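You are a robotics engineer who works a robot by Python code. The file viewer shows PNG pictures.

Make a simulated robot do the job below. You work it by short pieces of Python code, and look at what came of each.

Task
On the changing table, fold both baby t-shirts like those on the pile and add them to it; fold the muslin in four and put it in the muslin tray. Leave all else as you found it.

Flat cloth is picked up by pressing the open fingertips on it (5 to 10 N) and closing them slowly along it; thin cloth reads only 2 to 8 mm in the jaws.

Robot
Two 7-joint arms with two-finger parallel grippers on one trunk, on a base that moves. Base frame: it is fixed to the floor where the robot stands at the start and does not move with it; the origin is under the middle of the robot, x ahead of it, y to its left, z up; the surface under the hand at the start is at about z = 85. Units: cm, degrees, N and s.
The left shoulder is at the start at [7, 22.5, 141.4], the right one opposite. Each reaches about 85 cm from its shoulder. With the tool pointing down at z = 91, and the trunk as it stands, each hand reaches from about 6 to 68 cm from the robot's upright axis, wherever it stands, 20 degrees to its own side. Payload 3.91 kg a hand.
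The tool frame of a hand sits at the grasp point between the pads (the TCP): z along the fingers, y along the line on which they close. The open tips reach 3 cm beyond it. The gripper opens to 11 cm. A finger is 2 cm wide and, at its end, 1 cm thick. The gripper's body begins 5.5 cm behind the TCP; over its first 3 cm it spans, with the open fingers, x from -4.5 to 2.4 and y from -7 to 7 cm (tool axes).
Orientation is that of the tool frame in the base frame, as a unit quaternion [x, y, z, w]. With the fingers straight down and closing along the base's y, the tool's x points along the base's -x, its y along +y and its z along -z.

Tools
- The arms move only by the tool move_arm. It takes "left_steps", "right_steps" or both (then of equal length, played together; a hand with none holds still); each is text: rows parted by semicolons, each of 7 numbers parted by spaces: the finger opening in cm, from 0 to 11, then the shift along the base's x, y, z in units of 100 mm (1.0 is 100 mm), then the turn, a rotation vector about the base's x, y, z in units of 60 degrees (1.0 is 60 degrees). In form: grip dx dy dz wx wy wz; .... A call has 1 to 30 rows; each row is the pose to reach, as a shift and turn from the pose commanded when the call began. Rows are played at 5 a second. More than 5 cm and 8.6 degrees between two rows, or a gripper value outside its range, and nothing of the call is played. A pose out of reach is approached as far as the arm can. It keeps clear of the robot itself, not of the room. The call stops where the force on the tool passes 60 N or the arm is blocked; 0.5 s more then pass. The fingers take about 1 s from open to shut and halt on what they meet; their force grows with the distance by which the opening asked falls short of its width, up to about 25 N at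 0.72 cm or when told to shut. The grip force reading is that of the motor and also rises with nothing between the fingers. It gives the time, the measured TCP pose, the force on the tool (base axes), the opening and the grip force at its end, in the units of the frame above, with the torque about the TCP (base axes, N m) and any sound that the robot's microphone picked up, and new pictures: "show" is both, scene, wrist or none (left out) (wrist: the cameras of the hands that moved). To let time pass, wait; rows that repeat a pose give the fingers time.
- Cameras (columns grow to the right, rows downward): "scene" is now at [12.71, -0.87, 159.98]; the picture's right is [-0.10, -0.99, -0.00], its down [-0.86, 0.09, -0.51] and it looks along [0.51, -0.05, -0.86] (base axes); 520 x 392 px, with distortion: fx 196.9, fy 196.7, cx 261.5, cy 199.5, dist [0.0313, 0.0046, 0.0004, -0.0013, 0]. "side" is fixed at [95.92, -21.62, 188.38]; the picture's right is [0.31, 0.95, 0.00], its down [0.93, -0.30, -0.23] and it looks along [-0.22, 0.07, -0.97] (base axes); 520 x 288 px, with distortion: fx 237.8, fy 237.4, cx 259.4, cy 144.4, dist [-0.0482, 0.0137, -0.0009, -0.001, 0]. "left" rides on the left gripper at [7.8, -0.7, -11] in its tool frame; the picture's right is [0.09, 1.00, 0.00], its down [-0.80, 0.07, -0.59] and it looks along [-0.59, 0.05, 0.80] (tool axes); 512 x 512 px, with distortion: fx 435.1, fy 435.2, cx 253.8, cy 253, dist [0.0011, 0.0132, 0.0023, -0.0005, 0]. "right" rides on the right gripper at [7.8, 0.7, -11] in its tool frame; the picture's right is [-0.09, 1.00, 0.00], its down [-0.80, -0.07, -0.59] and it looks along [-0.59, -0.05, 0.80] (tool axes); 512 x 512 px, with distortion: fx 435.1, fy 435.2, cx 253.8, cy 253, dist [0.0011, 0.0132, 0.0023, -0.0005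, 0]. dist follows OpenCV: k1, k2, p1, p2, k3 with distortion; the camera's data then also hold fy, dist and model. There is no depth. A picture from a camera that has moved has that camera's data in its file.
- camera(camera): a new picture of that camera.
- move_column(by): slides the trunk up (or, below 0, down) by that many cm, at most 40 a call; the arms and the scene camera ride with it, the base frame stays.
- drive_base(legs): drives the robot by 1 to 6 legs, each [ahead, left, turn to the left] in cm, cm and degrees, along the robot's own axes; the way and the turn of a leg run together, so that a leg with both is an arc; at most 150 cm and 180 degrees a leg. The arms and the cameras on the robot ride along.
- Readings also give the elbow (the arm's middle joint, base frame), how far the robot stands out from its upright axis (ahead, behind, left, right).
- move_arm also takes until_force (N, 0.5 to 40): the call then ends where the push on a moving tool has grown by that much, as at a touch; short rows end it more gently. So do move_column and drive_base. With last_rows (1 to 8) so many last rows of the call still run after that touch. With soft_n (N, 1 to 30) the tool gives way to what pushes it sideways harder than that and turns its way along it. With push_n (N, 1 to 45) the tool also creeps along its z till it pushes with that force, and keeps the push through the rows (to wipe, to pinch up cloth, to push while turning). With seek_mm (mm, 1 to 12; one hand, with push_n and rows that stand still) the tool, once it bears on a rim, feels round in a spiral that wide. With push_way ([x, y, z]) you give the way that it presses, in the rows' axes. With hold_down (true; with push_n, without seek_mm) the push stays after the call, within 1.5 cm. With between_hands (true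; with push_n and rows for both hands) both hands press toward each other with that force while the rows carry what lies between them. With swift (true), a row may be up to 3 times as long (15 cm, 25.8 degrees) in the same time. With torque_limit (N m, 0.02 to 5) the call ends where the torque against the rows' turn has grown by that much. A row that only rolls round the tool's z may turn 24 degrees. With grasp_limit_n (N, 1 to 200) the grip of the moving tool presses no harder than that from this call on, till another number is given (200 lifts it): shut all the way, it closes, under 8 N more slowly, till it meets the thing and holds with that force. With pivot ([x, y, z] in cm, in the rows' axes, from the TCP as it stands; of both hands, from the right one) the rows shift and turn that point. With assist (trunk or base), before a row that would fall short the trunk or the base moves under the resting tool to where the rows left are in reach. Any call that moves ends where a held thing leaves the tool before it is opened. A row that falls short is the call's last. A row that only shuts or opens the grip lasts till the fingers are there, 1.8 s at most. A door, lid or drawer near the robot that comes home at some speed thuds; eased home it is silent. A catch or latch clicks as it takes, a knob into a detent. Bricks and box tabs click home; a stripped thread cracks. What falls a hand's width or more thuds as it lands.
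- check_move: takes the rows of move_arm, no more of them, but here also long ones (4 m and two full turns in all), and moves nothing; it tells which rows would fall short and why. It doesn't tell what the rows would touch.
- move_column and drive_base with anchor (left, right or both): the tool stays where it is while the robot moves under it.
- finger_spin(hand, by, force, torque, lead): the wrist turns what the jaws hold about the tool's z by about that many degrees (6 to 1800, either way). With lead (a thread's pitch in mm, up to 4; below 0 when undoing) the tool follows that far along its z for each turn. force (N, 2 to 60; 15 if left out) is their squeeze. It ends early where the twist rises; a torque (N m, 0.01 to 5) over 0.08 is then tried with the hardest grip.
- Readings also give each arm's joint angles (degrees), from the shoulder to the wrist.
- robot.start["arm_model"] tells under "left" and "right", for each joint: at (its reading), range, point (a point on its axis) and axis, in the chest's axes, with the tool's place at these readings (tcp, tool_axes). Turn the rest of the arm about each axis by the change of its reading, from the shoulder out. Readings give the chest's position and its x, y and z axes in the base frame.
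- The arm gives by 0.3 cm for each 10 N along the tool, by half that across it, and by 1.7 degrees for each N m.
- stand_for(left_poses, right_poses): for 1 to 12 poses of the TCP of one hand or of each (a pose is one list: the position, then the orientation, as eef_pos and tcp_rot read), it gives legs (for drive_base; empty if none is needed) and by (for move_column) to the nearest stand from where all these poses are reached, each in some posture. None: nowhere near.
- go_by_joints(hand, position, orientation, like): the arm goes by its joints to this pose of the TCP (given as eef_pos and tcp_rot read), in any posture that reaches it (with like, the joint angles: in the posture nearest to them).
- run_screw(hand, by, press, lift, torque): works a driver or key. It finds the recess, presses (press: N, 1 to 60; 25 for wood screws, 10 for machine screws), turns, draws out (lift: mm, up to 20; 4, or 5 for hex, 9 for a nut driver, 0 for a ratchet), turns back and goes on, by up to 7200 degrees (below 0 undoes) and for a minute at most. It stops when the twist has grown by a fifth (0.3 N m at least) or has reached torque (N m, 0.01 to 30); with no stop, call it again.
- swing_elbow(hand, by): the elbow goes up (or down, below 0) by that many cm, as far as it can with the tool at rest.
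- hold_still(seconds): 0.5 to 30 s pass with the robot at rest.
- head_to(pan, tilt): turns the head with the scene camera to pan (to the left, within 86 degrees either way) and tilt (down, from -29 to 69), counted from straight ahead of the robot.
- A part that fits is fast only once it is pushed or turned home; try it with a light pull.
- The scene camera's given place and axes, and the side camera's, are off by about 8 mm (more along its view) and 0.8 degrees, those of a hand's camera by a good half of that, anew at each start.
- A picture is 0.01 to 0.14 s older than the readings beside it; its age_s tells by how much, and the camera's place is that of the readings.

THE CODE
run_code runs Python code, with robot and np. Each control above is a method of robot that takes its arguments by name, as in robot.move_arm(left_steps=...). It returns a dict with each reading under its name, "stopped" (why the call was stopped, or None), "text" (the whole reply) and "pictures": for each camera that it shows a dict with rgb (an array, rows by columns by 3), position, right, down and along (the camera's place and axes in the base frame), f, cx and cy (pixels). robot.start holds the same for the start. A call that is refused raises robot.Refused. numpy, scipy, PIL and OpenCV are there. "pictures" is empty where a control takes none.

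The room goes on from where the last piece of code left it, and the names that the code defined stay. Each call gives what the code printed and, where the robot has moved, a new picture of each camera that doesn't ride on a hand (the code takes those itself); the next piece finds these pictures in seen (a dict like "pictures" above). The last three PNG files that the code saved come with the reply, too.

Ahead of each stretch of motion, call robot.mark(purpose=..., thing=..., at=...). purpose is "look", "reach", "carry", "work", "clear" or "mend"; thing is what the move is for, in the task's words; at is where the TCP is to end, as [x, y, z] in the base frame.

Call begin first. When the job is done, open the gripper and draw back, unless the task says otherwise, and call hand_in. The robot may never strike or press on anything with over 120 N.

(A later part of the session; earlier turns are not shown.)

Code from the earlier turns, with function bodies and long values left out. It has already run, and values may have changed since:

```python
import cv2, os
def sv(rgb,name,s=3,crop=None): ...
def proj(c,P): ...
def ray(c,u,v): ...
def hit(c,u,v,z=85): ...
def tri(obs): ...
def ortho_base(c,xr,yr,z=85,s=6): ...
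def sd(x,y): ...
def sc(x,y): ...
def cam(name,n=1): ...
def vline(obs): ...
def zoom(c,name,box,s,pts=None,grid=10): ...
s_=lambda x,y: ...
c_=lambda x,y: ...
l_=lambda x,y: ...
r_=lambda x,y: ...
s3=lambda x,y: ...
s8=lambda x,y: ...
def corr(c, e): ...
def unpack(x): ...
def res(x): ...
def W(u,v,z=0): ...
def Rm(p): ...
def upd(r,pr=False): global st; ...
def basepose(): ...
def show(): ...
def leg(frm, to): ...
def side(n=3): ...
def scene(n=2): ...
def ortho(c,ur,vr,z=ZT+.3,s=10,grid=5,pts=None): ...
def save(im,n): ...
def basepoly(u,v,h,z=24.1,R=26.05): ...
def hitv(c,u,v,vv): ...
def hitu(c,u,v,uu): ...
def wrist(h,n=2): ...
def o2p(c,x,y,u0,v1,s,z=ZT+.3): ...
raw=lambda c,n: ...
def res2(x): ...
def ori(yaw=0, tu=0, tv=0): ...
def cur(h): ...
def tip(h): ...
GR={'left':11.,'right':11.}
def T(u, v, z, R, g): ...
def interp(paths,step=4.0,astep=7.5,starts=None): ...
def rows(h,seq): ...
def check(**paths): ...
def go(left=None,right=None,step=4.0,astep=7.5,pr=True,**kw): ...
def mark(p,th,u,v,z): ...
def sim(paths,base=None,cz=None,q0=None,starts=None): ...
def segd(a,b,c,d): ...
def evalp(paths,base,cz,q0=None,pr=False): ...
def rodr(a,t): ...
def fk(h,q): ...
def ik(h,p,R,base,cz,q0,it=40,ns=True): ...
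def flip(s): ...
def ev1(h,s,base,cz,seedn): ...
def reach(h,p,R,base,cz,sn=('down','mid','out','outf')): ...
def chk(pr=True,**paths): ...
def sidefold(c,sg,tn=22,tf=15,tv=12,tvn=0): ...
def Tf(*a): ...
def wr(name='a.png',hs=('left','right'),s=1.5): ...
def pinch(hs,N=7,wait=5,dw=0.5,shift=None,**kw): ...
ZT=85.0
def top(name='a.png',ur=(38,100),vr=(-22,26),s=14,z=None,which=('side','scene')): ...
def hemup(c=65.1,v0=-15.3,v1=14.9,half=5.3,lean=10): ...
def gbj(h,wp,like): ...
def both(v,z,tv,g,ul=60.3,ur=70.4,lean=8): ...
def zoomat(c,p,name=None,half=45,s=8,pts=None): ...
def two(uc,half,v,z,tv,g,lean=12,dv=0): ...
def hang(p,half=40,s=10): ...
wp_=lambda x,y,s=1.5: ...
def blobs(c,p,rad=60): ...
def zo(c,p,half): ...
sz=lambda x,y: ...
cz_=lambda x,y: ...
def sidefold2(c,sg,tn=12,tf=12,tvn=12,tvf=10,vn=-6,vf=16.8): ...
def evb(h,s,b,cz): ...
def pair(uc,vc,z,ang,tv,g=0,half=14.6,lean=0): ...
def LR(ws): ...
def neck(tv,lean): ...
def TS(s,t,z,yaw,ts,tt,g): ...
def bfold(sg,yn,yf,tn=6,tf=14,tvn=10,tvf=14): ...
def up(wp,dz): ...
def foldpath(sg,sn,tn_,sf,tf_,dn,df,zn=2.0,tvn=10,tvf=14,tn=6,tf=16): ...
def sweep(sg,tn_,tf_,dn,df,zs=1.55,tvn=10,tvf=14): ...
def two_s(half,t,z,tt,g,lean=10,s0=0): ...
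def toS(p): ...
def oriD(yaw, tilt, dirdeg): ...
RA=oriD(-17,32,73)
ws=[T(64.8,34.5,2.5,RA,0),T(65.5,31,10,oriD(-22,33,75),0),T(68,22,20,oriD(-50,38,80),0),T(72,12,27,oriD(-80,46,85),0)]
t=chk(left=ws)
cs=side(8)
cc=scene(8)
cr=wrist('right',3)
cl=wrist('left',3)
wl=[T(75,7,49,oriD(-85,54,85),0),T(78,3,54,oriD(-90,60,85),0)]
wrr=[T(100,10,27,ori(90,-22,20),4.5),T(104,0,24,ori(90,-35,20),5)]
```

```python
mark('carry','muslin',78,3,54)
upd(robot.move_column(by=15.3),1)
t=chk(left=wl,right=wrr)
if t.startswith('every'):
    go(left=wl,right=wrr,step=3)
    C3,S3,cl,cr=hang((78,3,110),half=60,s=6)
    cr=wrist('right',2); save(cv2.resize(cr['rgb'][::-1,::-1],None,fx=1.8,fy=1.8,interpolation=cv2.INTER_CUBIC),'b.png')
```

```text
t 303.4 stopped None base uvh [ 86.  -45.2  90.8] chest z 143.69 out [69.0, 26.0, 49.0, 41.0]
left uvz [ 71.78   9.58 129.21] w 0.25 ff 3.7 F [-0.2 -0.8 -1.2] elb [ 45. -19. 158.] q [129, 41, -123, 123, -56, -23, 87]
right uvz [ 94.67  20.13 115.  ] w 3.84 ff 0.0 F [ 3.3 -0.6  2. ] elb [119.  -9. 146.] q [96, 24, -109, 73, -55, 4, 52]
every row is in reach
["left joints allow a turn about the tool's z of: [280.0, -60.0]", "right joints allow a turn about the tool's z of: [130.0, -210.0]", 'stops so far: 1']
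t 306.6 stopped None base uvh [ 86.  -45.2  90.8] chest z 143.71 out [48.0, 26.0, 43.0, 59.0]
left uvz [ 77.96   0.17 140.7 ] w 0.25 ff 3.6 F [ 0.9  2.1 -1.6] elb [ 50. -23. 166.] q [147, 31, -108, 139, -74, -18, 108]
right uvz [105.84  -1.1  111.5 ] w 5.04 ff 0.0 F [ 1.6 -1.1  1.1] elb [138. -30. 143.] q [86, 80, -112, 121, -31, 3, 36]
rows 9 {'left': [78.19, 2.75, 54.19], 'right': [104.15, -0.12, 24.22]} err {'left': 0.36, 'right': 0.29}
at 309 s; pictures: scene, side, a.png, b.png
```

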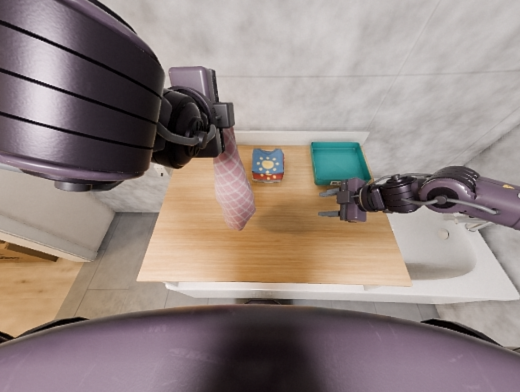

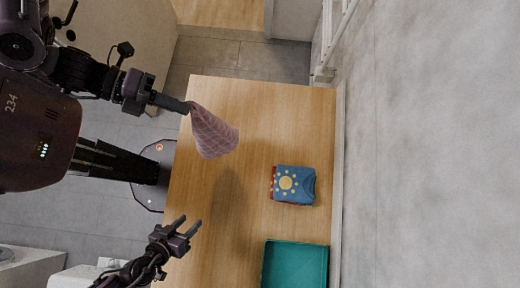

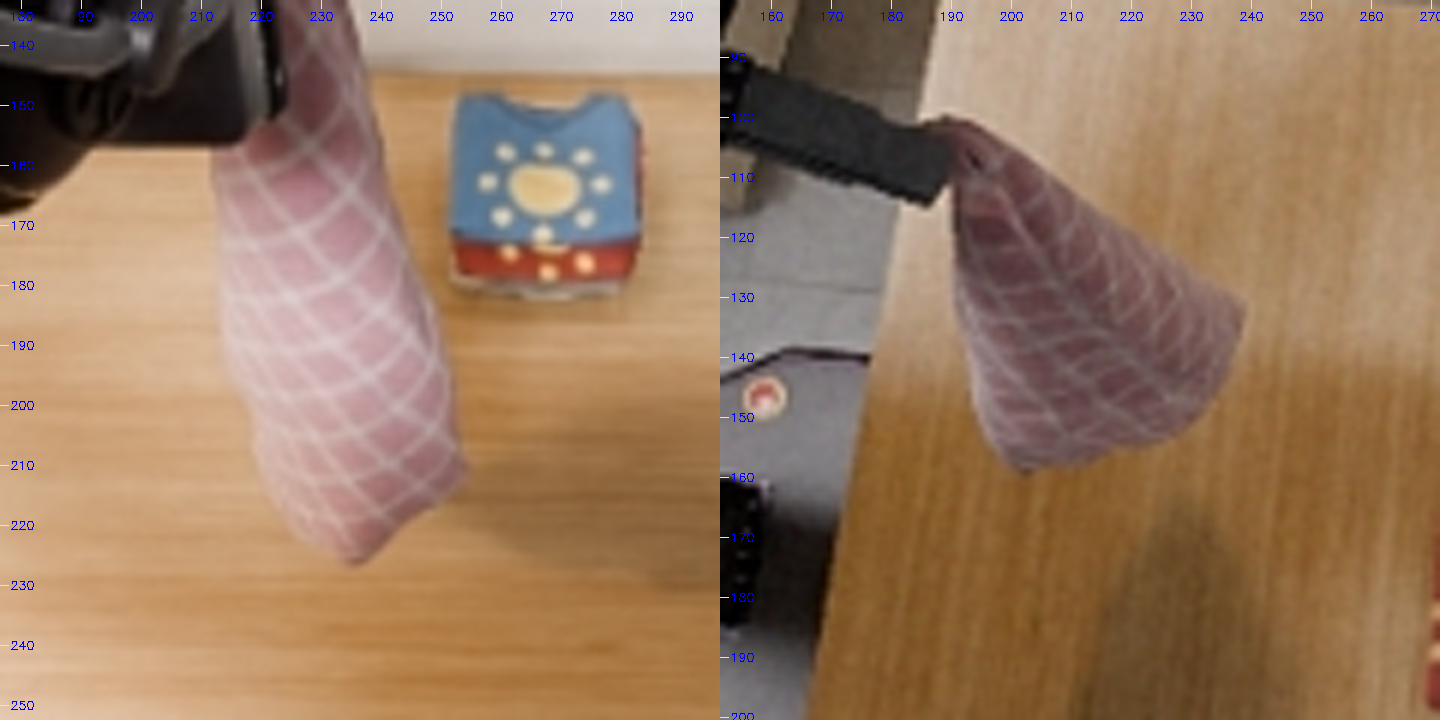

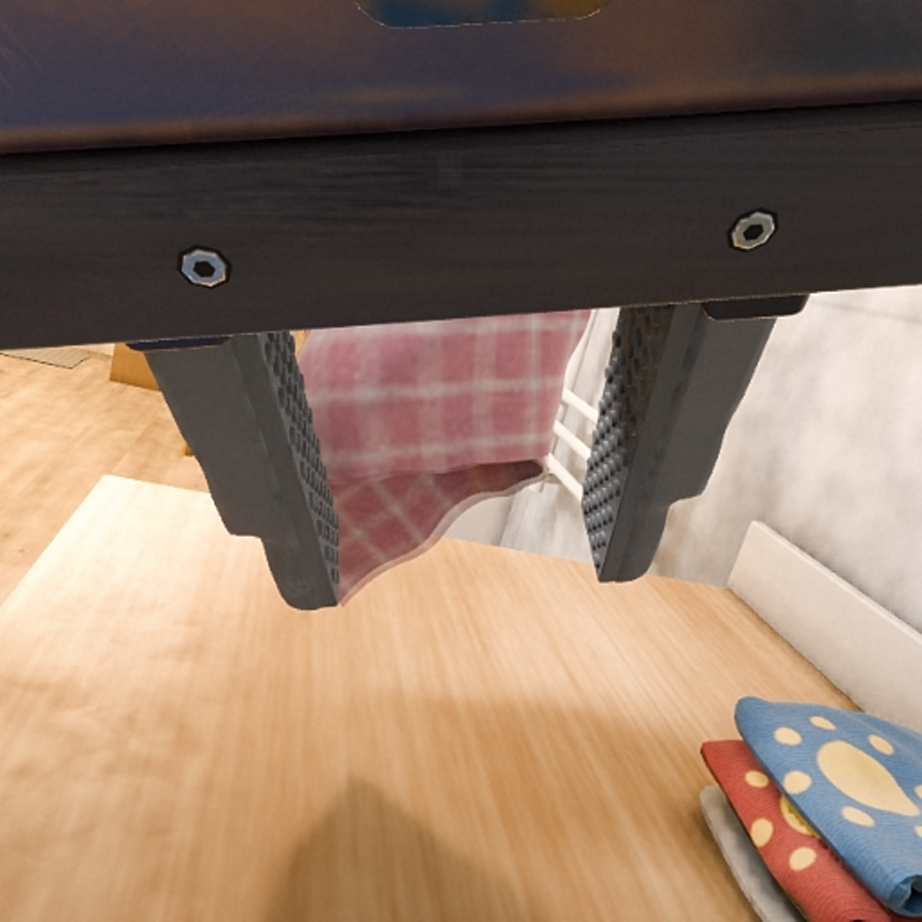

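```python
cs=side(8); cc=scene(8); cr=wrist('right',4); cl=wrist('left',3)
p,e=tri([(cs,202,159),(cc,254.5,210.5)]); print(Rm(p)-[0,0,ZT],e, proj(cr,p))
save(np.hstack([zoom(cc,None,(205,170,265,230),12),zoom(cs,None,(185,110,245,170),12)]),'a.png')
z=zoom(cr,None,(180,160,370,350),5,grid=0)[::-1,::-1]
save(np.ascontiguousarray(z),'b.png')
save(cv2.resize(cl['rgb'][::-1,::-1],None,fx=1.5,fy=1.5,interpolation=cv2.INTER_CUBIC),'c.png')
```

```text
[83.56711445 -0.88492261 20.5247715 ] [0.29914863547263093, 0.2991486354726162] [319.08636386 269.92808815]
at 310 s; pictures: a.png, b.png, c.png
```

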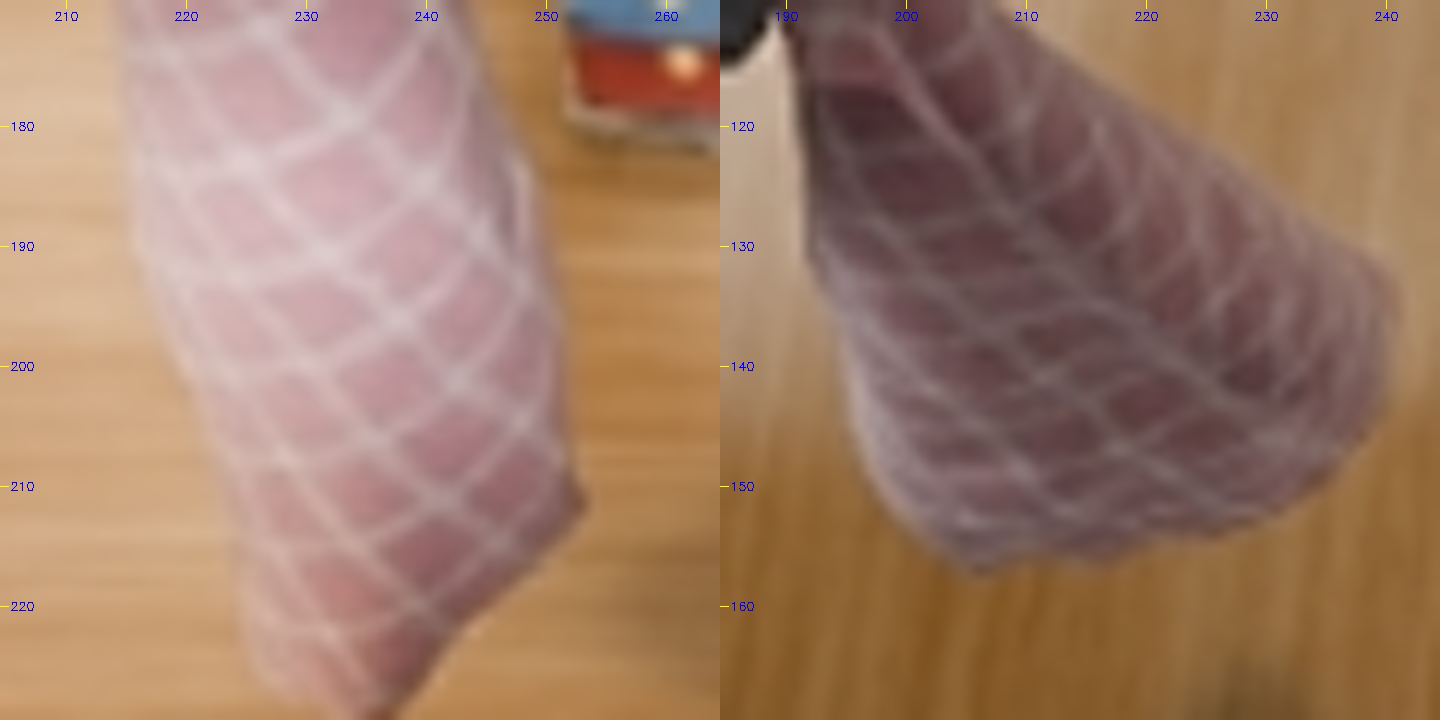

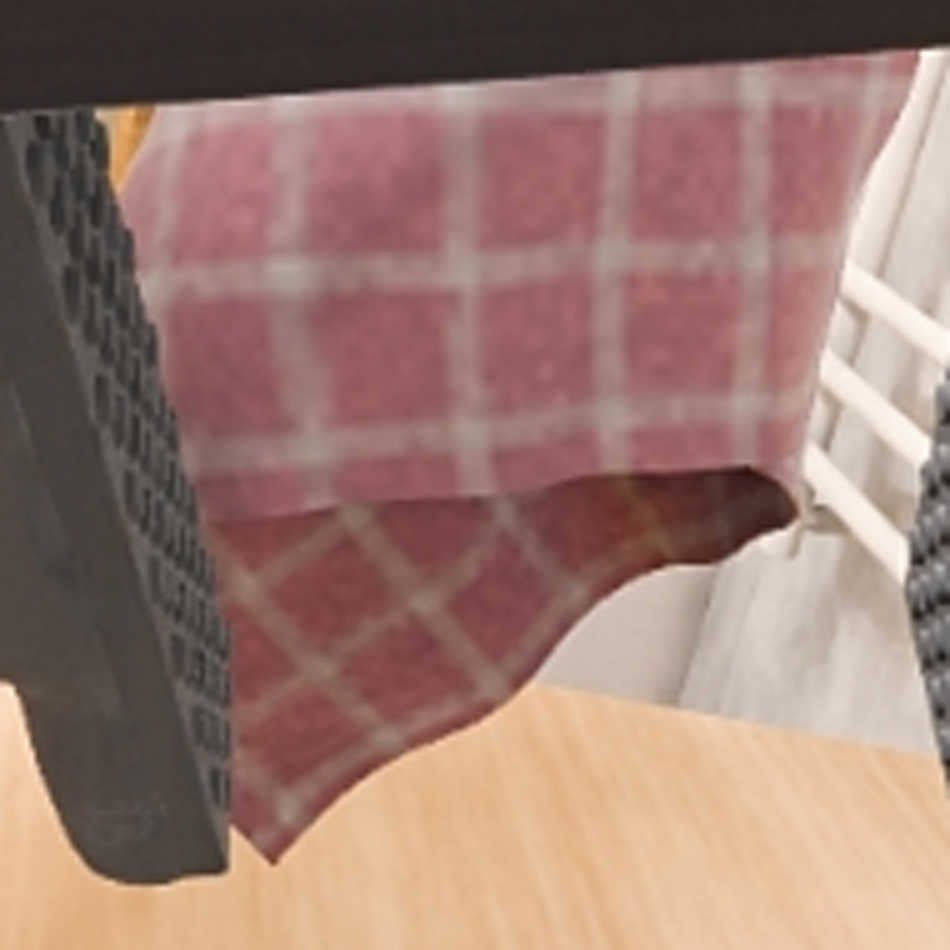

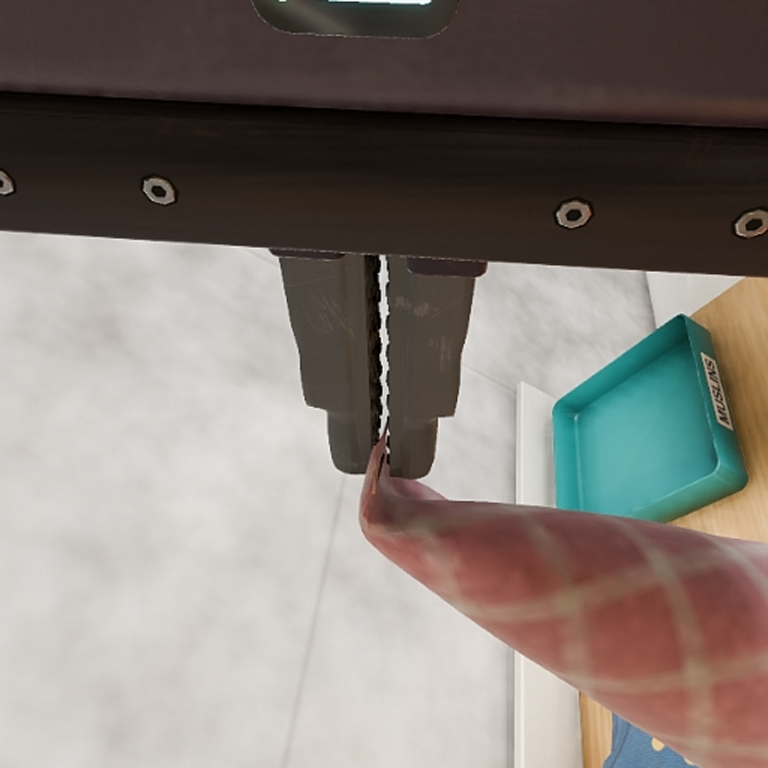

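```python
for az,tilt in ((100,55),(115,55),(125,55),(115,45),(125,65)):
    R=oriD(az-90,tilt,az); a=R.apply([0,0,1])
    p=np.array([83.6,1.5,22])
    print(az,tilt)
    sim({'right':[T(*(p-a*10+[3,0,-3]),R,4),T(*p,R,4)]})
```

```text
100 55
r [ 88.  -9. 111.] err 0.0 [-22  12 -57 130  61 -36 -26] elb [113. -48. 116.] wr [ 91. -24. 122.]
r [ 84.  -1. 109.] err 0.0 [ -3   8 -57 112  56 -45 -12] elb [111. -38. 114.] wr [ 87. -16. 120.]
115 55
r [ 91.  -8. 111.] err 0.0 [  57   50 -122  135   52  -56   42] elb [130. -21. 132.] wr [ 98. -22. 122.]
r [ 85.  -1. 109.] err 0.0 [  55   39 -105  118   21  -58   66] elb [125. -18. 129.] wr [ 91. -15. 120.]
125 55
r [ 93.  -7. 111.] err 0.0 [  63   63 -119  136   24  -42   58] elb [134. -24. 136.] wr [102. -20. 122.]
r [ 85.  -1. 109.] err 0.0 [  64   43 -111  119   10  -47   75] elb [127. -17. 133.] wr [ 94. -13. 120.]
115 45
r [ 90.  -7. 113.] err 0.0 [ 68  51 -99 137 -34 -62 115] elb [130. -19. 136.] wr [ 96. -19. 127.]
r [ 84.  -0. 109.] err 0.0 [  67   35 -100  117  -30  -58  112] elb [124. -14. 133.] wr [ 90. -13. 123.]
125 65
r [ 93.  -8. 109.] err 0.0 [  51   61 -122  131   47  -28   41] elb [133. -26. 133.] wr [103. -22. 118.]
r [ 85.  -1. 108.] err 0.0 [  56   42 -114  116   35  -39   56] elb [127. -19. 130.] wr [ 95. -15. 116.]
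at 310 s; pictures: none, as the robot has not moved
```

```python
RD=oriD(32,60,122)
ws=[T(97,-6,23,oriD(62,48,138),4.5),T(89.5,-8,22.5,RD,4)]
sim({'right':ws})
t=chk(right=ws)
if t.startswith('every'):
    mark('reach','second muslin corner',83.6,1,22)
    go(right=ws,step=3)
    cs=side(2); cc=scene(2); cr=wrist('right',1)
    save(np.hstack([zoom(cc,None,(205,170,285,250),9),zoom(cs,None,(170,105,250,185),9)]),'a.png')
    save(cv2.resize(cr['rgb'][::-1,::-1],None,fx=2,fy=2,interpolation=cv2.INTER_CUBIC),'b.png')
```

```text
r [ 99.  -7. 110.] err 0.0 [  73   79 -118  135   -5  -21   51] elb [137. -31. 141.] wr [109. -17. 123.]
r [ 91. -10. 109.] err 0.0 [  48   53 -122  132   54  -40   35] elb [131. -24. 130.] wr [100. -24. 118.]
every row is in reach
["right joints allow a turn about the tool's z of: [140.0, -210.0]", 'stops so far: 1']
t 312.5 stopped None base uvh [ 86.  -45.2  90.8] chest z 143.66 out [48.0, 26.0, 43.0, 53.0]
left uvz [ 77.79   0.26 140.65] w 0.25 ff 2.6 F [ 1.9  0.4 -0.5] elb [ 50. -23. 166.] q [147, 31, -108, 139, -74, -18, 108]
right uvz [ 90.74 -10.08 108.92] w 4.05 ff 0.1 F [ 2.3 -2.4  2. ] elb [131. -23. 130.] q [48, 52, -123, 132, 56, -40, 34]
rows 8 {'right': [89.37, -7.88, 22.41]} err {'right': 0.2}
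at 313 s; pictures: scene, side, a.png, b.png
```

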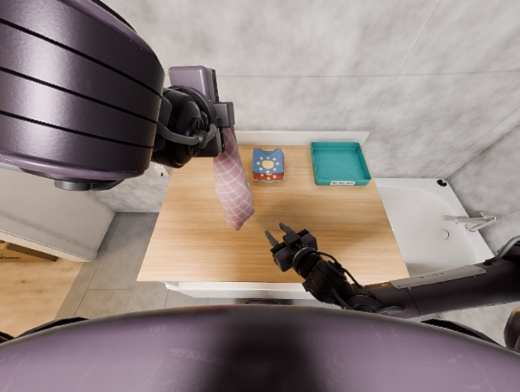

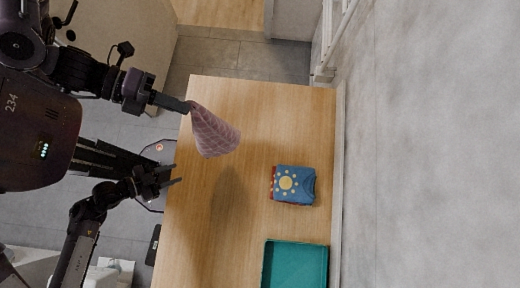

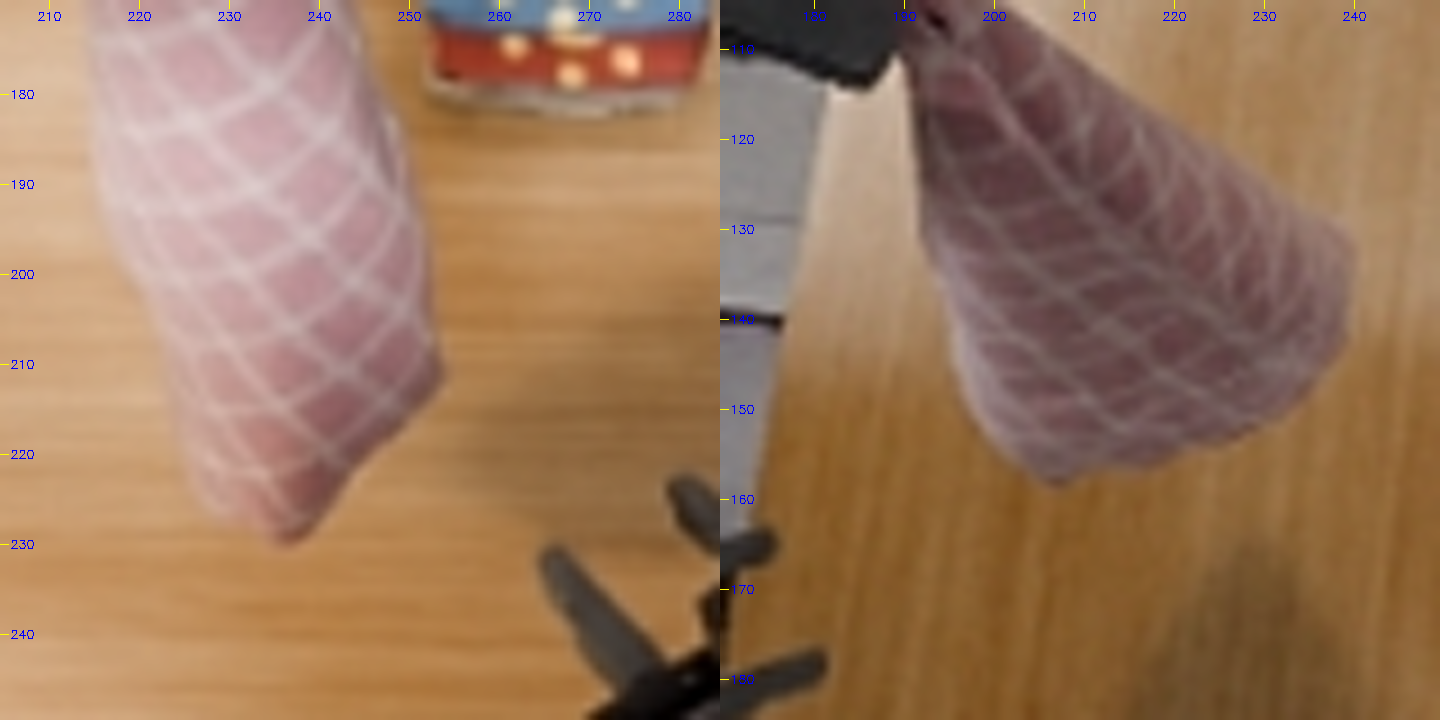

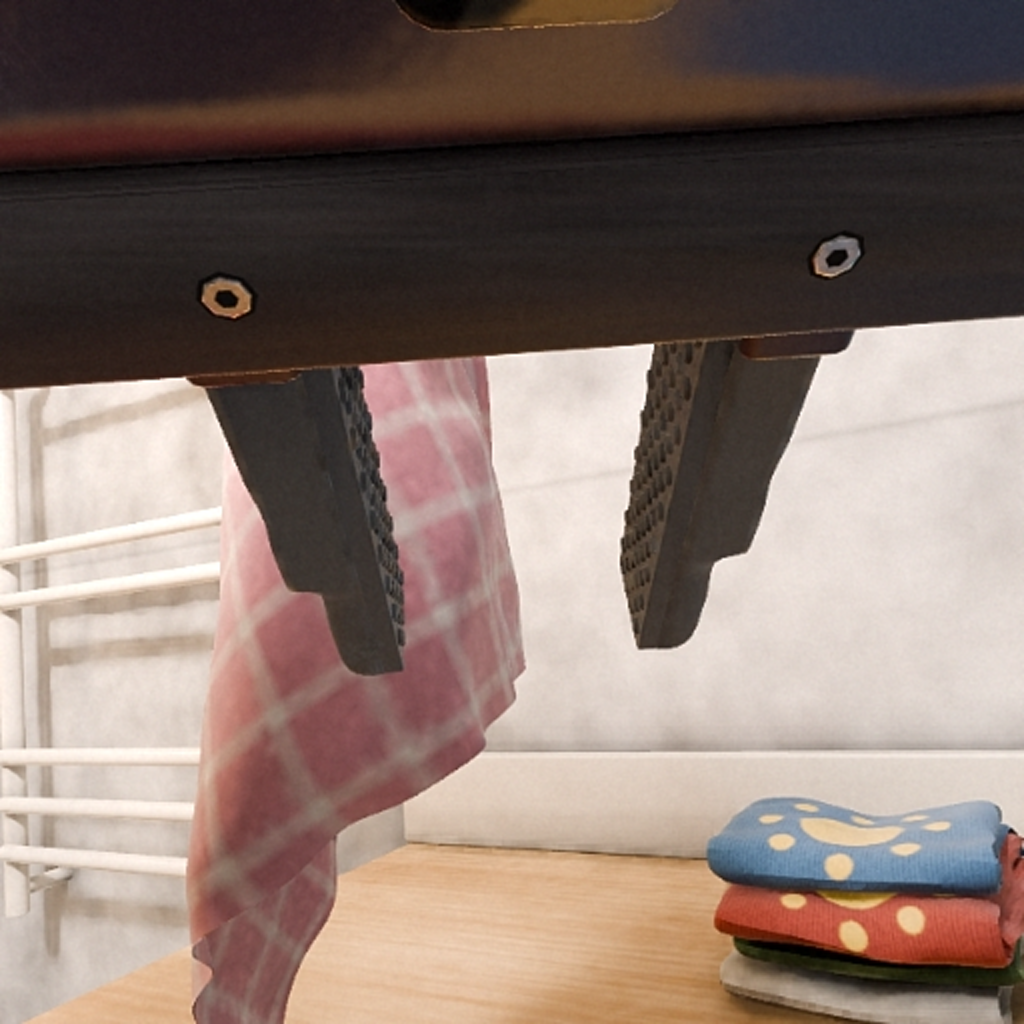

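```python
cr=wrist('right',1)
im=cr['rgb'][::-1,::-1]
z=cv2.resize(np.ascontiguousarray(im[165:430,150:290]),None,fx=4.5,fy=4.5,interpolation=cv2.INTER_CUBIC)
lab=cv2.cvtColor(z,cv2.COLOR_RGB2LAB); lab[...,0]=cv2.createCLAHE(3.0,(4,6)).apply(lab[...,0]); z2=cv2.cvtColor(lab,cv2.COLOR_LAB2RGB)
save(np.hstack([z,z2]),'b.png')
cs=side(6)
z=zoom(cs,None,(183,95,247,163),14)
lab=cv2.cvtColor(z,cv2.COLOR_RGB2LAB); lab[...,0]=cv2.createCLAHE(3.0,(3,3)).apply(lab[...,0]); z2=cv2.cvtColor(lab,cv2.COLOR_LAB2RGB)
save(z2,'a.png')
cc=scene(6)
z=zoom(cc,None,(205,120,265,235),9)
lab=cv2.cvtColor(z,cv2.COLOR_RGB2LAB); lab[...,0]=cv2.createCLAHE(3.0,(3,3)).apply(lab[...,0]); z2=cv2.cvtColor(lab,cv2.COLOR_LAB2RGB)
save(np.hstack([z,z2]),'c.png')
```

```text
at 313 s; pictures: b.png, a.png, c.png
```

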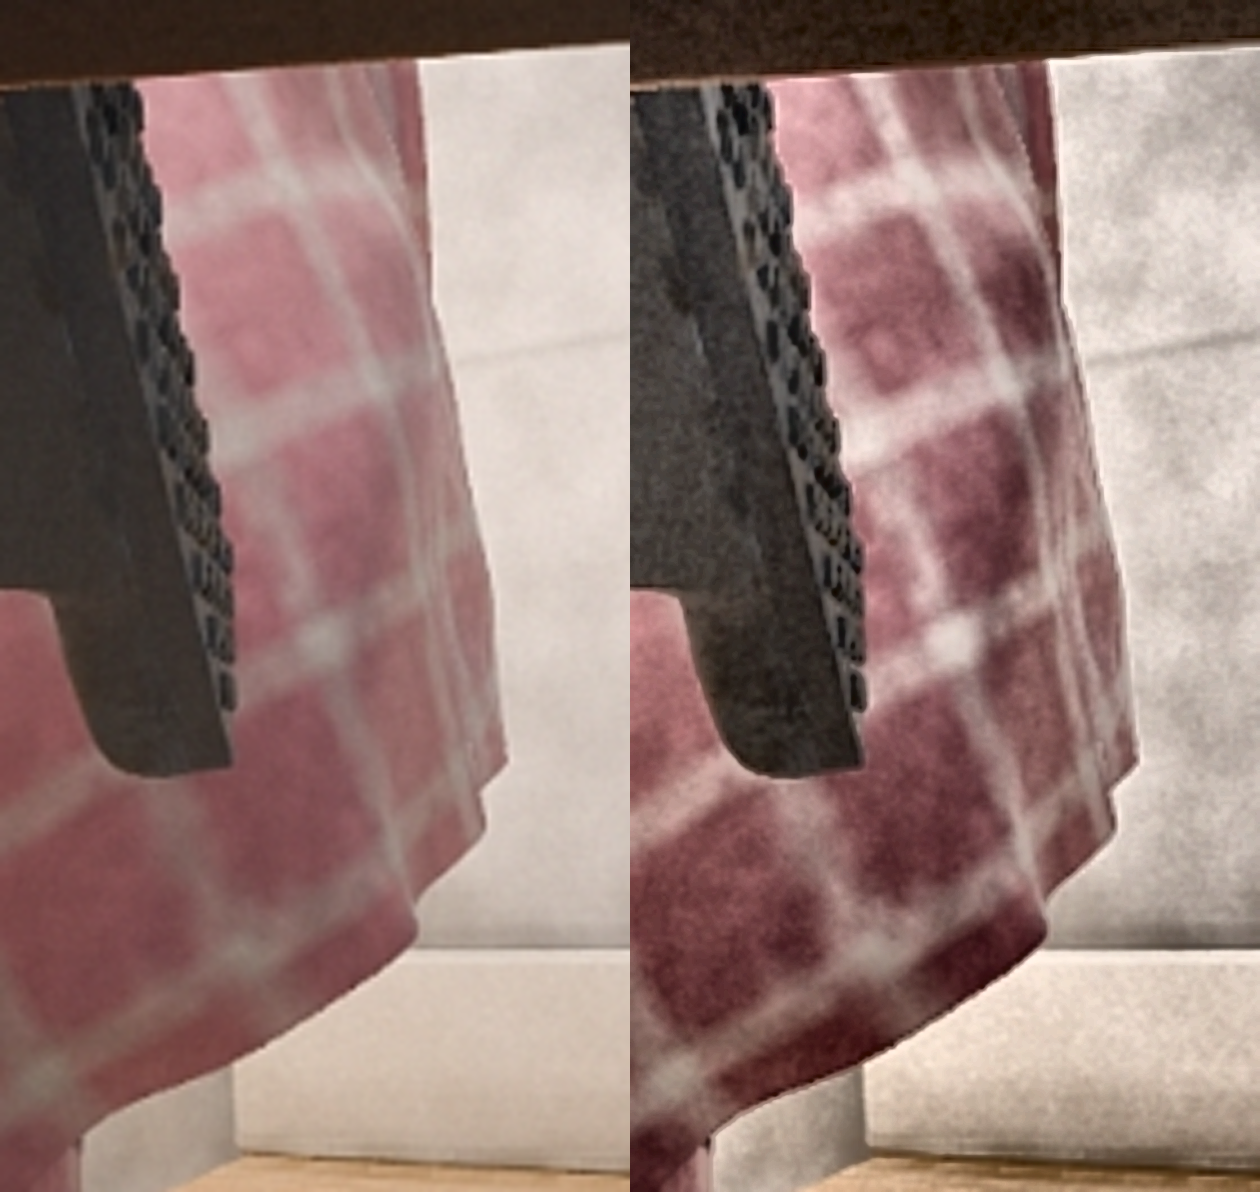

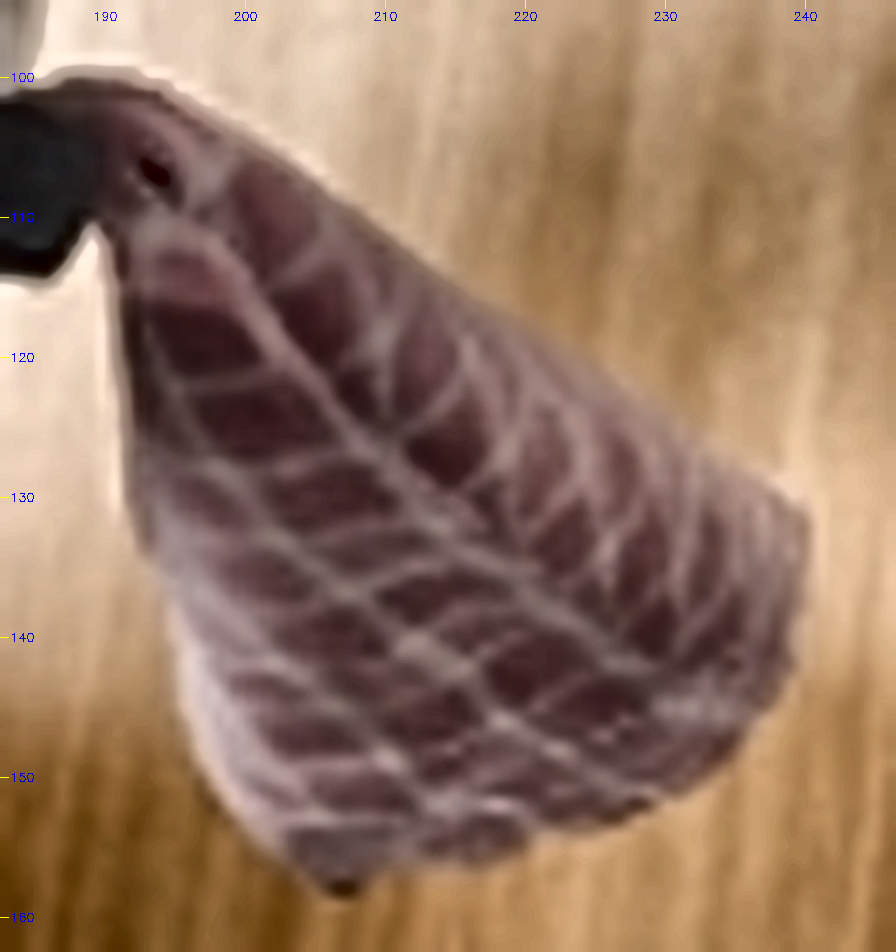

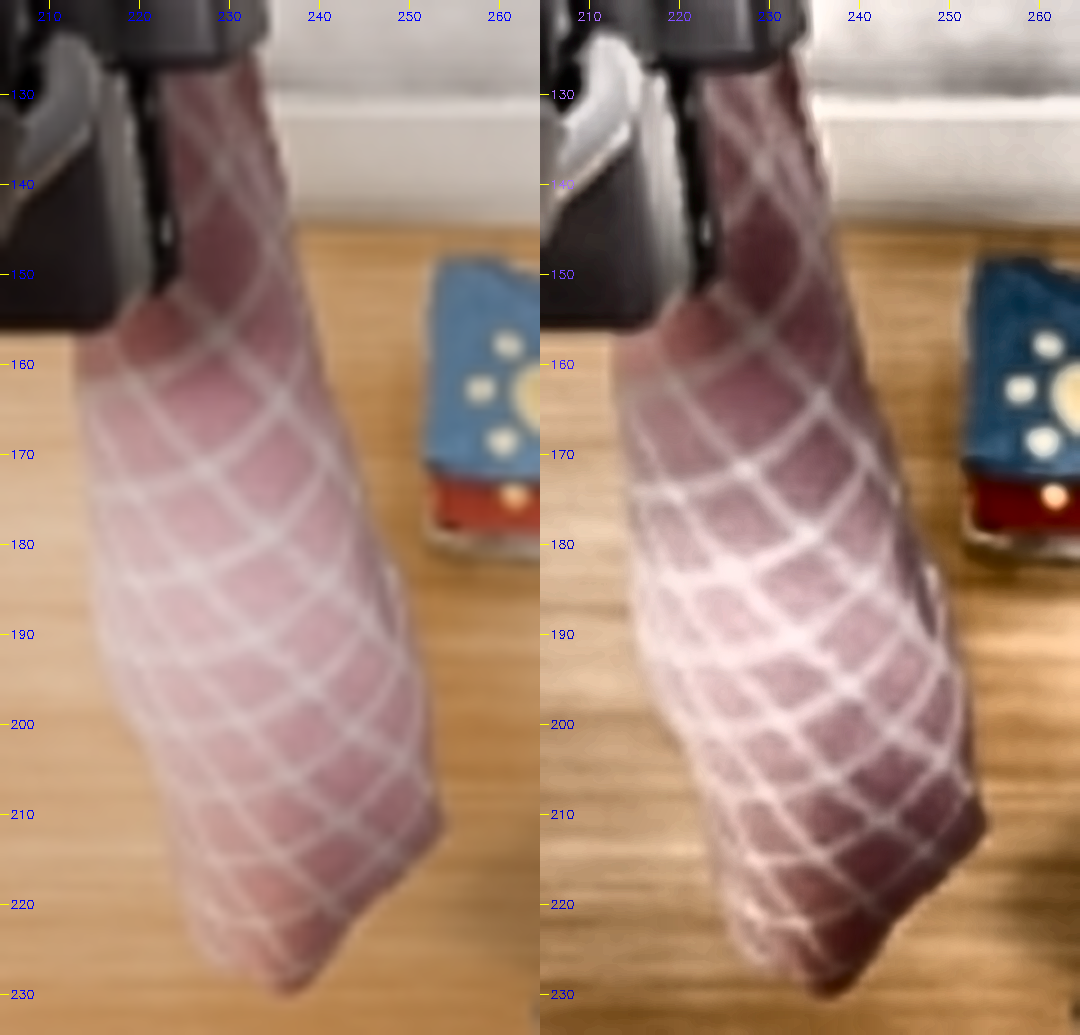

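```python
pB,e=tri([(cs,234,146.5),(cr,511-(150+508/4.5),511-(165+760/4.5))]); print('B',(Rm(pB)-[0,0,ZT]).round(1),e,proj(cc,pB))
for nm,px,z in (('far',(240.5,133),17),('farR',(238.5,143),19),('bend',(207,158.5),20),('nearfold',(196,146),12)):
    print(nm,(Rm(hit(cs,*px,ZT+z))-[0,0,ZT]).round(1))
wl=[T(76,15,54,oriD(-108,58,66),0),T(76.5,11,47,oriD(-108,54,66),0),T(77,2,35,oriD(-108,46,66),0),T(77,-7,24,oriD(-108,38,66),0)]
wrr=[T(96,-4,22,oriD(50,45,138),4),T(99,0,20,oriD(60,35,145),4),T(100,3,18,oriD(65,28,150),4),T(99,6,15,oriD(70,22,155),4)]
sim({'left':wl,'right':wrr})
chk(left=wl,right=wrr)
```

```text
B [78.8 10.1 20.2] [0.7279347654595716, 0.7279347654595573] [243.1368525  183.91690831]
far [72.  11.1 17. ]
farR [76.4 11.1 19. ]
bend [83.4  0.7 20. ]
nearfold [77.8 -6.3 12. ]
l [ 75.  13. 141.] err 0.0 [ 134   49 -119  117  -40  -13   50] elb [ 42. -23. 158.] wr [ 68.  -2. 151.]
l [ 76.   9. 134.] err 0.0 [ 129   50 -120  125  -40  -20   52] elb [ 41. -22. 156.] wr [ 69.  -5. 145.]
l [ 76.   0. 122.] err 0.0 [ 113   51 -120  136  -43  -35   53] elb [ 41. -20. 151.] wr [ 71. -12. 135.]
l [ 76.  -9. 111.] err 0.0 [  90   51 -121  139  -37  -52   45] elb [ 41. -19. 143.] wr [ 71. -19. 126.]
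r [ 98.  -5. 109.] err 0.0 [  76   72 -117  131  -10  -23   70] elb [136. -27. 140.] wr [108. -14. 123.]
r [100.  -1. 107.] err 0.0 [  83   66 -113  119  -29  -11   72] elb [135. -24. 141.] wr [109.  -7. 123.]
r [101.   2. 106.] err 0.0 [  85   57 -113  108  -37   -5   71] elb [132. -20. 141.] wr [109.  -2. 122.]
r [100.   6. 103.] err 0.0 [  84   45 -114   95  -41    0   69] elb [128. -15. 141.] wr [106.   3. 120.]
every row is in reach
at 313 s; pictures: scene, side
```

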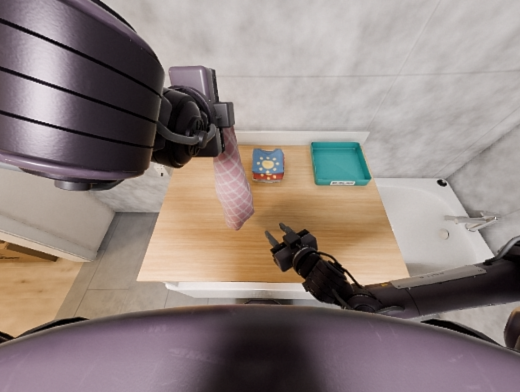

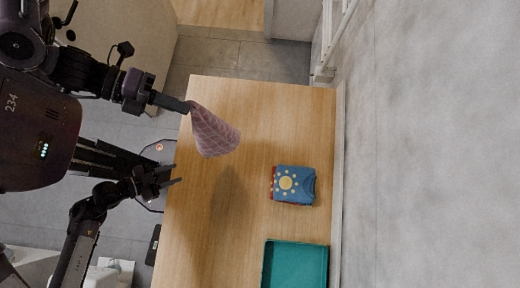

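```python
wl=[T(70,11,55,oriD(-90,60,85),0),T(62,17,53,oriD(-90,58,85),0),T(63.5,15.5,49,oriD(-88,56,85),0),T(67,12,44,oriD(-86,54,85),0),T(73,6,36,oriD(-83,50,85),0),T(79,0,27,oriD(-80,46,85),0)]
wrr=[T(93,-7,22,oriD(42,52,130),4),T(96,-5,21,oriD(50,45,138),4),T(97,-4,20,oriD(52,42,140),4),T(98,-2,19,oriD(55,38,143),4),T(98,1,17,oriD(58,34,147),4),T(97,4,14,oriD(60,30,150),4)]
sim({'left':wl,'right':wrr})
t=chk(left=wl,right=wrr)
if t.startswith('every'):
    mark('work','muslin (lay out its second corner)',79,0,27)
    go(left=wl,right=wrr,step=[2.5,2,1.5,2,2.5,2.5])
    cs=side(4); cc=scene(4); cr=wrist('right',2)
    save(np.hstack([ortho(cs,(54,94),(-12,32),z=ZT+.3,s=17),ortho(cc,(54,94),(-12,32),z=ZT+.3,s=17)]),'a.png')
    save(cv2.resize(cr['rgb'][:400][::-1,::-1],None,fx=2,fy=2,interpolation=cv2.INTER_CUBIC),'b.png')
```

```text
l [ 70.   8. 142.] err 0.0 [ 143   49 -120  128  -58  -23   74] elb [ 42. -25. 160.] wr [ 68.  -8. 151.]
l [ 62.  14. 140.] err 0.0 [ 135   60 -122  116  -49  -20   50] elb [ 38. -27. 155.] wr [ 60.  -2. 150.]
l [ 63.  13. 136.] err 0.0 [ 131   60 -122  120  -48  -24   55] elb [ 38. -26. 154.] wr [ 62.  -3. 146.]
l [ 67.  10. 131.] err 0.0 [ 125   56 -121  126  -50  -32   64] elb [ 39. -24. 153.] wr [ 65.  -6. 142.]
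l [ 73.   4. 123.] err 0.0 [ 111   44 -116  131  -60  -44   86] elb [ 43. -17. 151.] wr [ 72. -11. 135.]
l [ 79.  -2. 114.] err 0.0 [ 107   15 -127  128  -65  -50  120] elb [ 56. -10. 151.] wr [ 78. -16. 127.]
r [ 95.  -9. 109.] err 0.0 [  64   68 -122  135   18  -35   56] elb [135. -26. 137.] wr [104. -20. 121.]
r [ 98.  -6. 108.] err 0.0 [  74   72 -118  131   -7  -23   67] elb [136. -27. 140.] wr [108. -15. 122.]
r [ 99.  -5. 107.] err 0.0 [  76   71 -117  128  -13  -20   70] elb [136. -27. 140.] wr [108. -13. 121.]
r [ 99.  -3. 106.] err 0.0 [  78   68 -115  122  -21  -16   72] elb [135. -25. 140.] wr [109. -10. 121.]
r [ 99.   0. 104.] err 0.0 [  80   60 -114  113  -27  -10   74] elb [133. -21. 140.] wr [108.  -6. 120.]
r [ 98.   3. 102.] err 0.0 [  79   50 -114  102  -30   -6   75] elb [130. -18. 139.] wr [107.  -1. 118.]
every row is in reach
["left joints allow a turn about the tool's z of: [170.0, -70.0]", "right joints allow a turn about the tool's z of: [110.0, -260.0]", 'stops so far: 1']
t 319.7 stopped None base uvh [ 86.  -45.2  90.8] chest z 143.69 out [52.0, 26.0, 38.0, 52.0]
left uvz [ 78.77  -1.96 113.96] w 0.25 ff 3.2 F [ 1.2 -0.8  0.7] elb [ 55. -10. 149.] q [103, 18, -123, 129, -70, -53, 119]
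right uvz [ 98.32   3.25 101.56] w 4.05 ff 0.1 F [1.6 0.3 1.1] elb [130. -18. 139.] q [79, 51, -114, 103, -29, -7, 75]
rows 28 {'left': [78.97, 0.18, 26.87], 'right': [97.0, 4.01, 13.98]} err {'left': 0.23, 'right': 0.05}
at 320 s; pictures: scene, side, a.png, b.png
```

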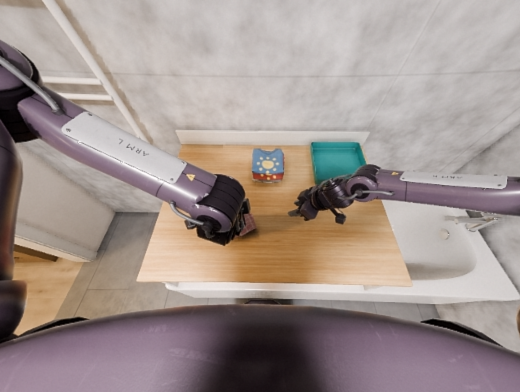

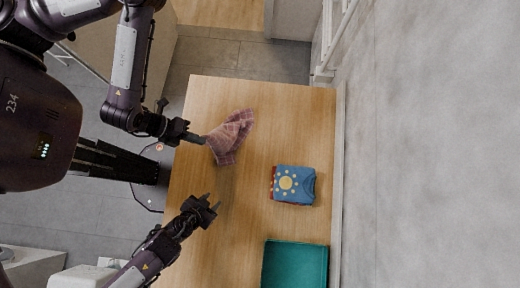

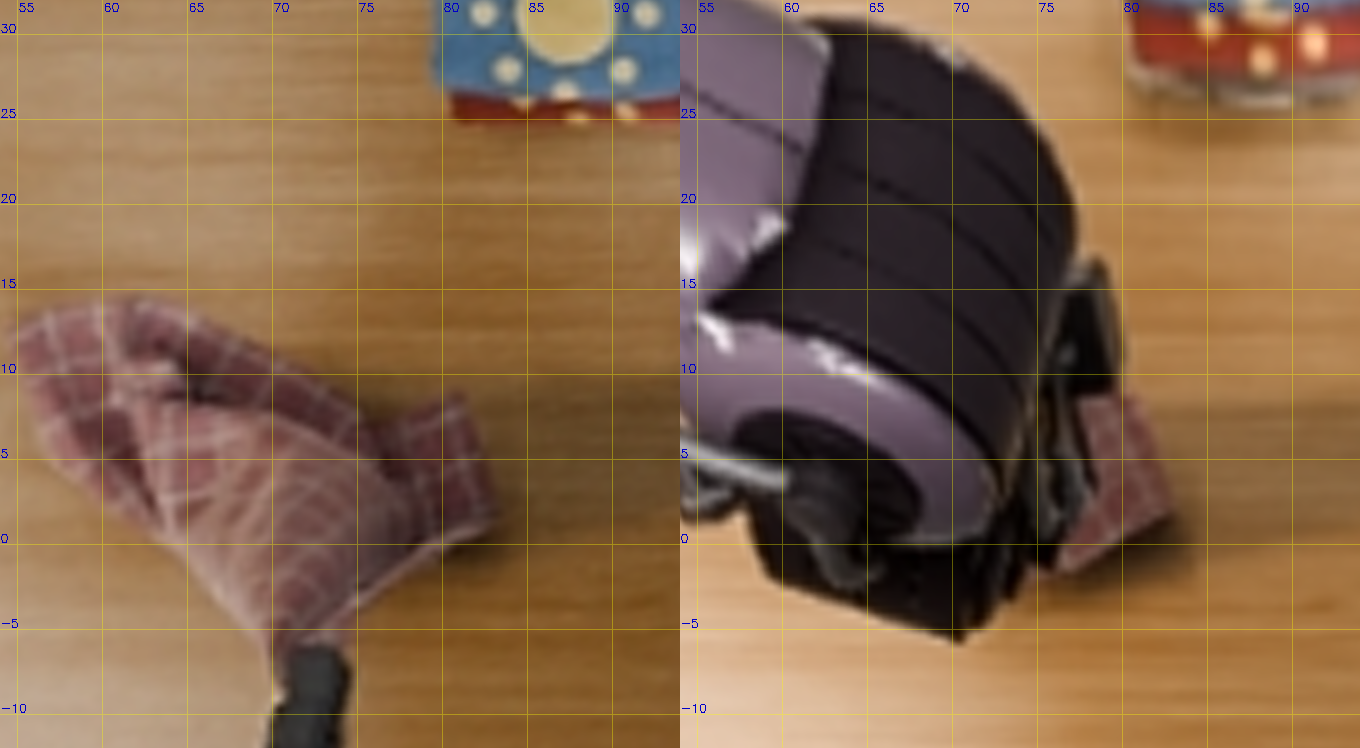

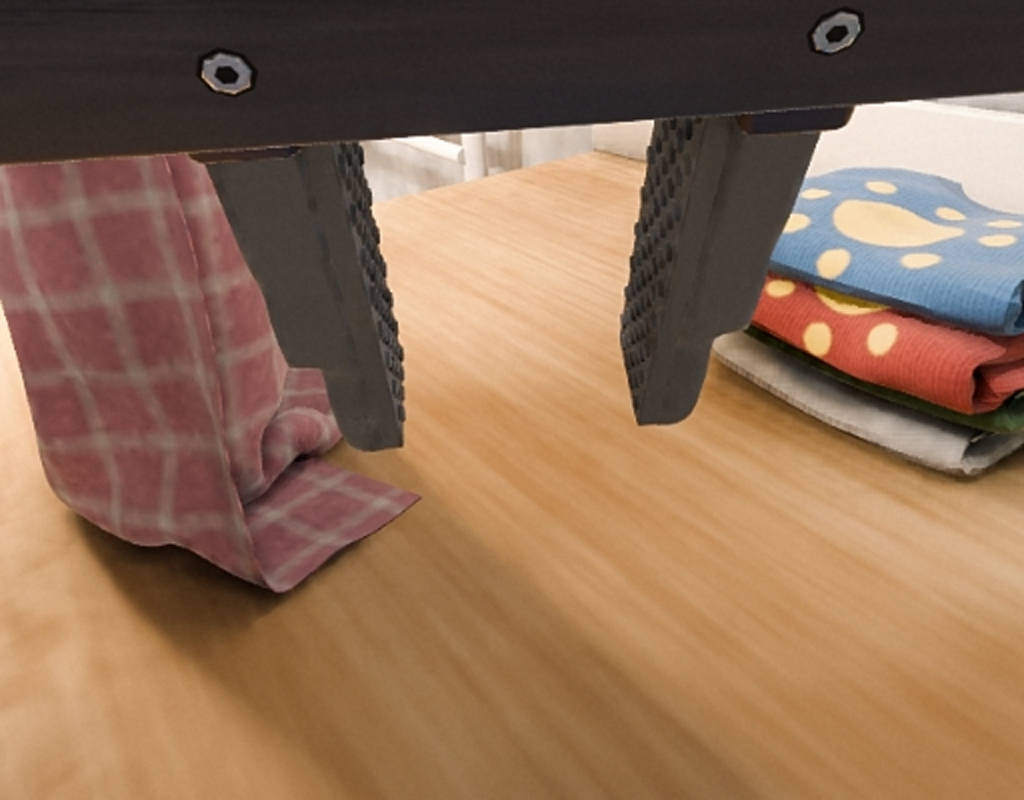

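```python
print((Rm(hit(cr,511-420/2,399-496/2,ZT+.3))).round(1))
RB=oriD(63,32,153)
wl=[T(73,-4,24,oriD(-76,42,85),0),T(69,-7,20,oriD(-72,38,85),0)]
wrr=[T(88,7,8,RB,4.2),T(81.3,7.6,3.5,RB,4.2)]
sim({'left':wl,'right':wrr+[T(80,7.4,0.3,RB,4.2)]})
t=chk(left=wl,right=wrr)
if t.startswith('every'):
    mark('reach','second muslin corner',80,7.4,0.7)
    go(left=wl,right=wrr,step=3)
    cs=side(3); cr=wrist('right',2)
    save(np.hstack([ortho(cr,(70,90),(-4,16),z=ZT+.3,s=35,grid=2),ortho(cs,(70,90),(-4,16),z=ZT+.3,s=35,grid=2)]),'a.png')
    save(cv2.resize(cr['rgb'][:400][::-1,::-1],None,fx=2,fy=2,interpolation=cv2.INTER_CUBIC),'b.png')
```

```text
[81.5  9.  85.3]
l [ 73.  -6. 111.] err 0.0 [  93   42 -122  135  -57  -61   96] elb [ 44. -15. 144.] wr [ 72. -19. 125.]
l [ 69.  -9. 107.] err 0.0 [  77   65 -122  137  -18  -62   48] elb [ 37. -25. 139.] wr [ 68. -20. 122.]
r [89.  6. 96.] err 0.0 [  71   31 -113   83  -23   -5   75] elb [122. -13. 134.] wr [ 98.   2. 112.]
r [83.  7. 91.] err 0.0 [  65   17 -113   68  -22   -5   76] elb [115. -12. 131.] wr [ 92.   2. 107.]
r [81.  7. 88.] err 0.0 [  61   11 -114   59  -19   -3   74] elb [112. -12. 128.] wr [ 90.   2. 104.]
every row is in reach
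["left joints allow a turn about the tool's z of: [250.0, -240.0]", "right joints allow a turn about the tool's z of: [190.0, -270.0]", 'stops so far: 1']
t 322.4 stopped None base uvh [ 86.  -45.2  90.8] chest z 143.57 out [56.0, 26.0, 52.0, 38.0]
left uvz [ 68.87  -8.89 107.45] w 0.23 ff 2.8 F [-1.4  1.1  1.5] elb [ 41. -18. 146.] q [101, 49, -146, 139, -22, -62, 73]
right uvz [82.65  6.84 91.1 ] w 4.05 ff 0.0 F [1.8 0.5 1.3] elb [115. -11. 131.] q [66, 17, -114, 70, -21, -6, 76]
rows 7 {'left': [69.03, -7.05, 20.09], 'right': [81.24, 7.56, 3.55]} err {'left': 0.1, 'right': 0.09}
at 323 s; pictures: scene, side, a.png, b.png
```

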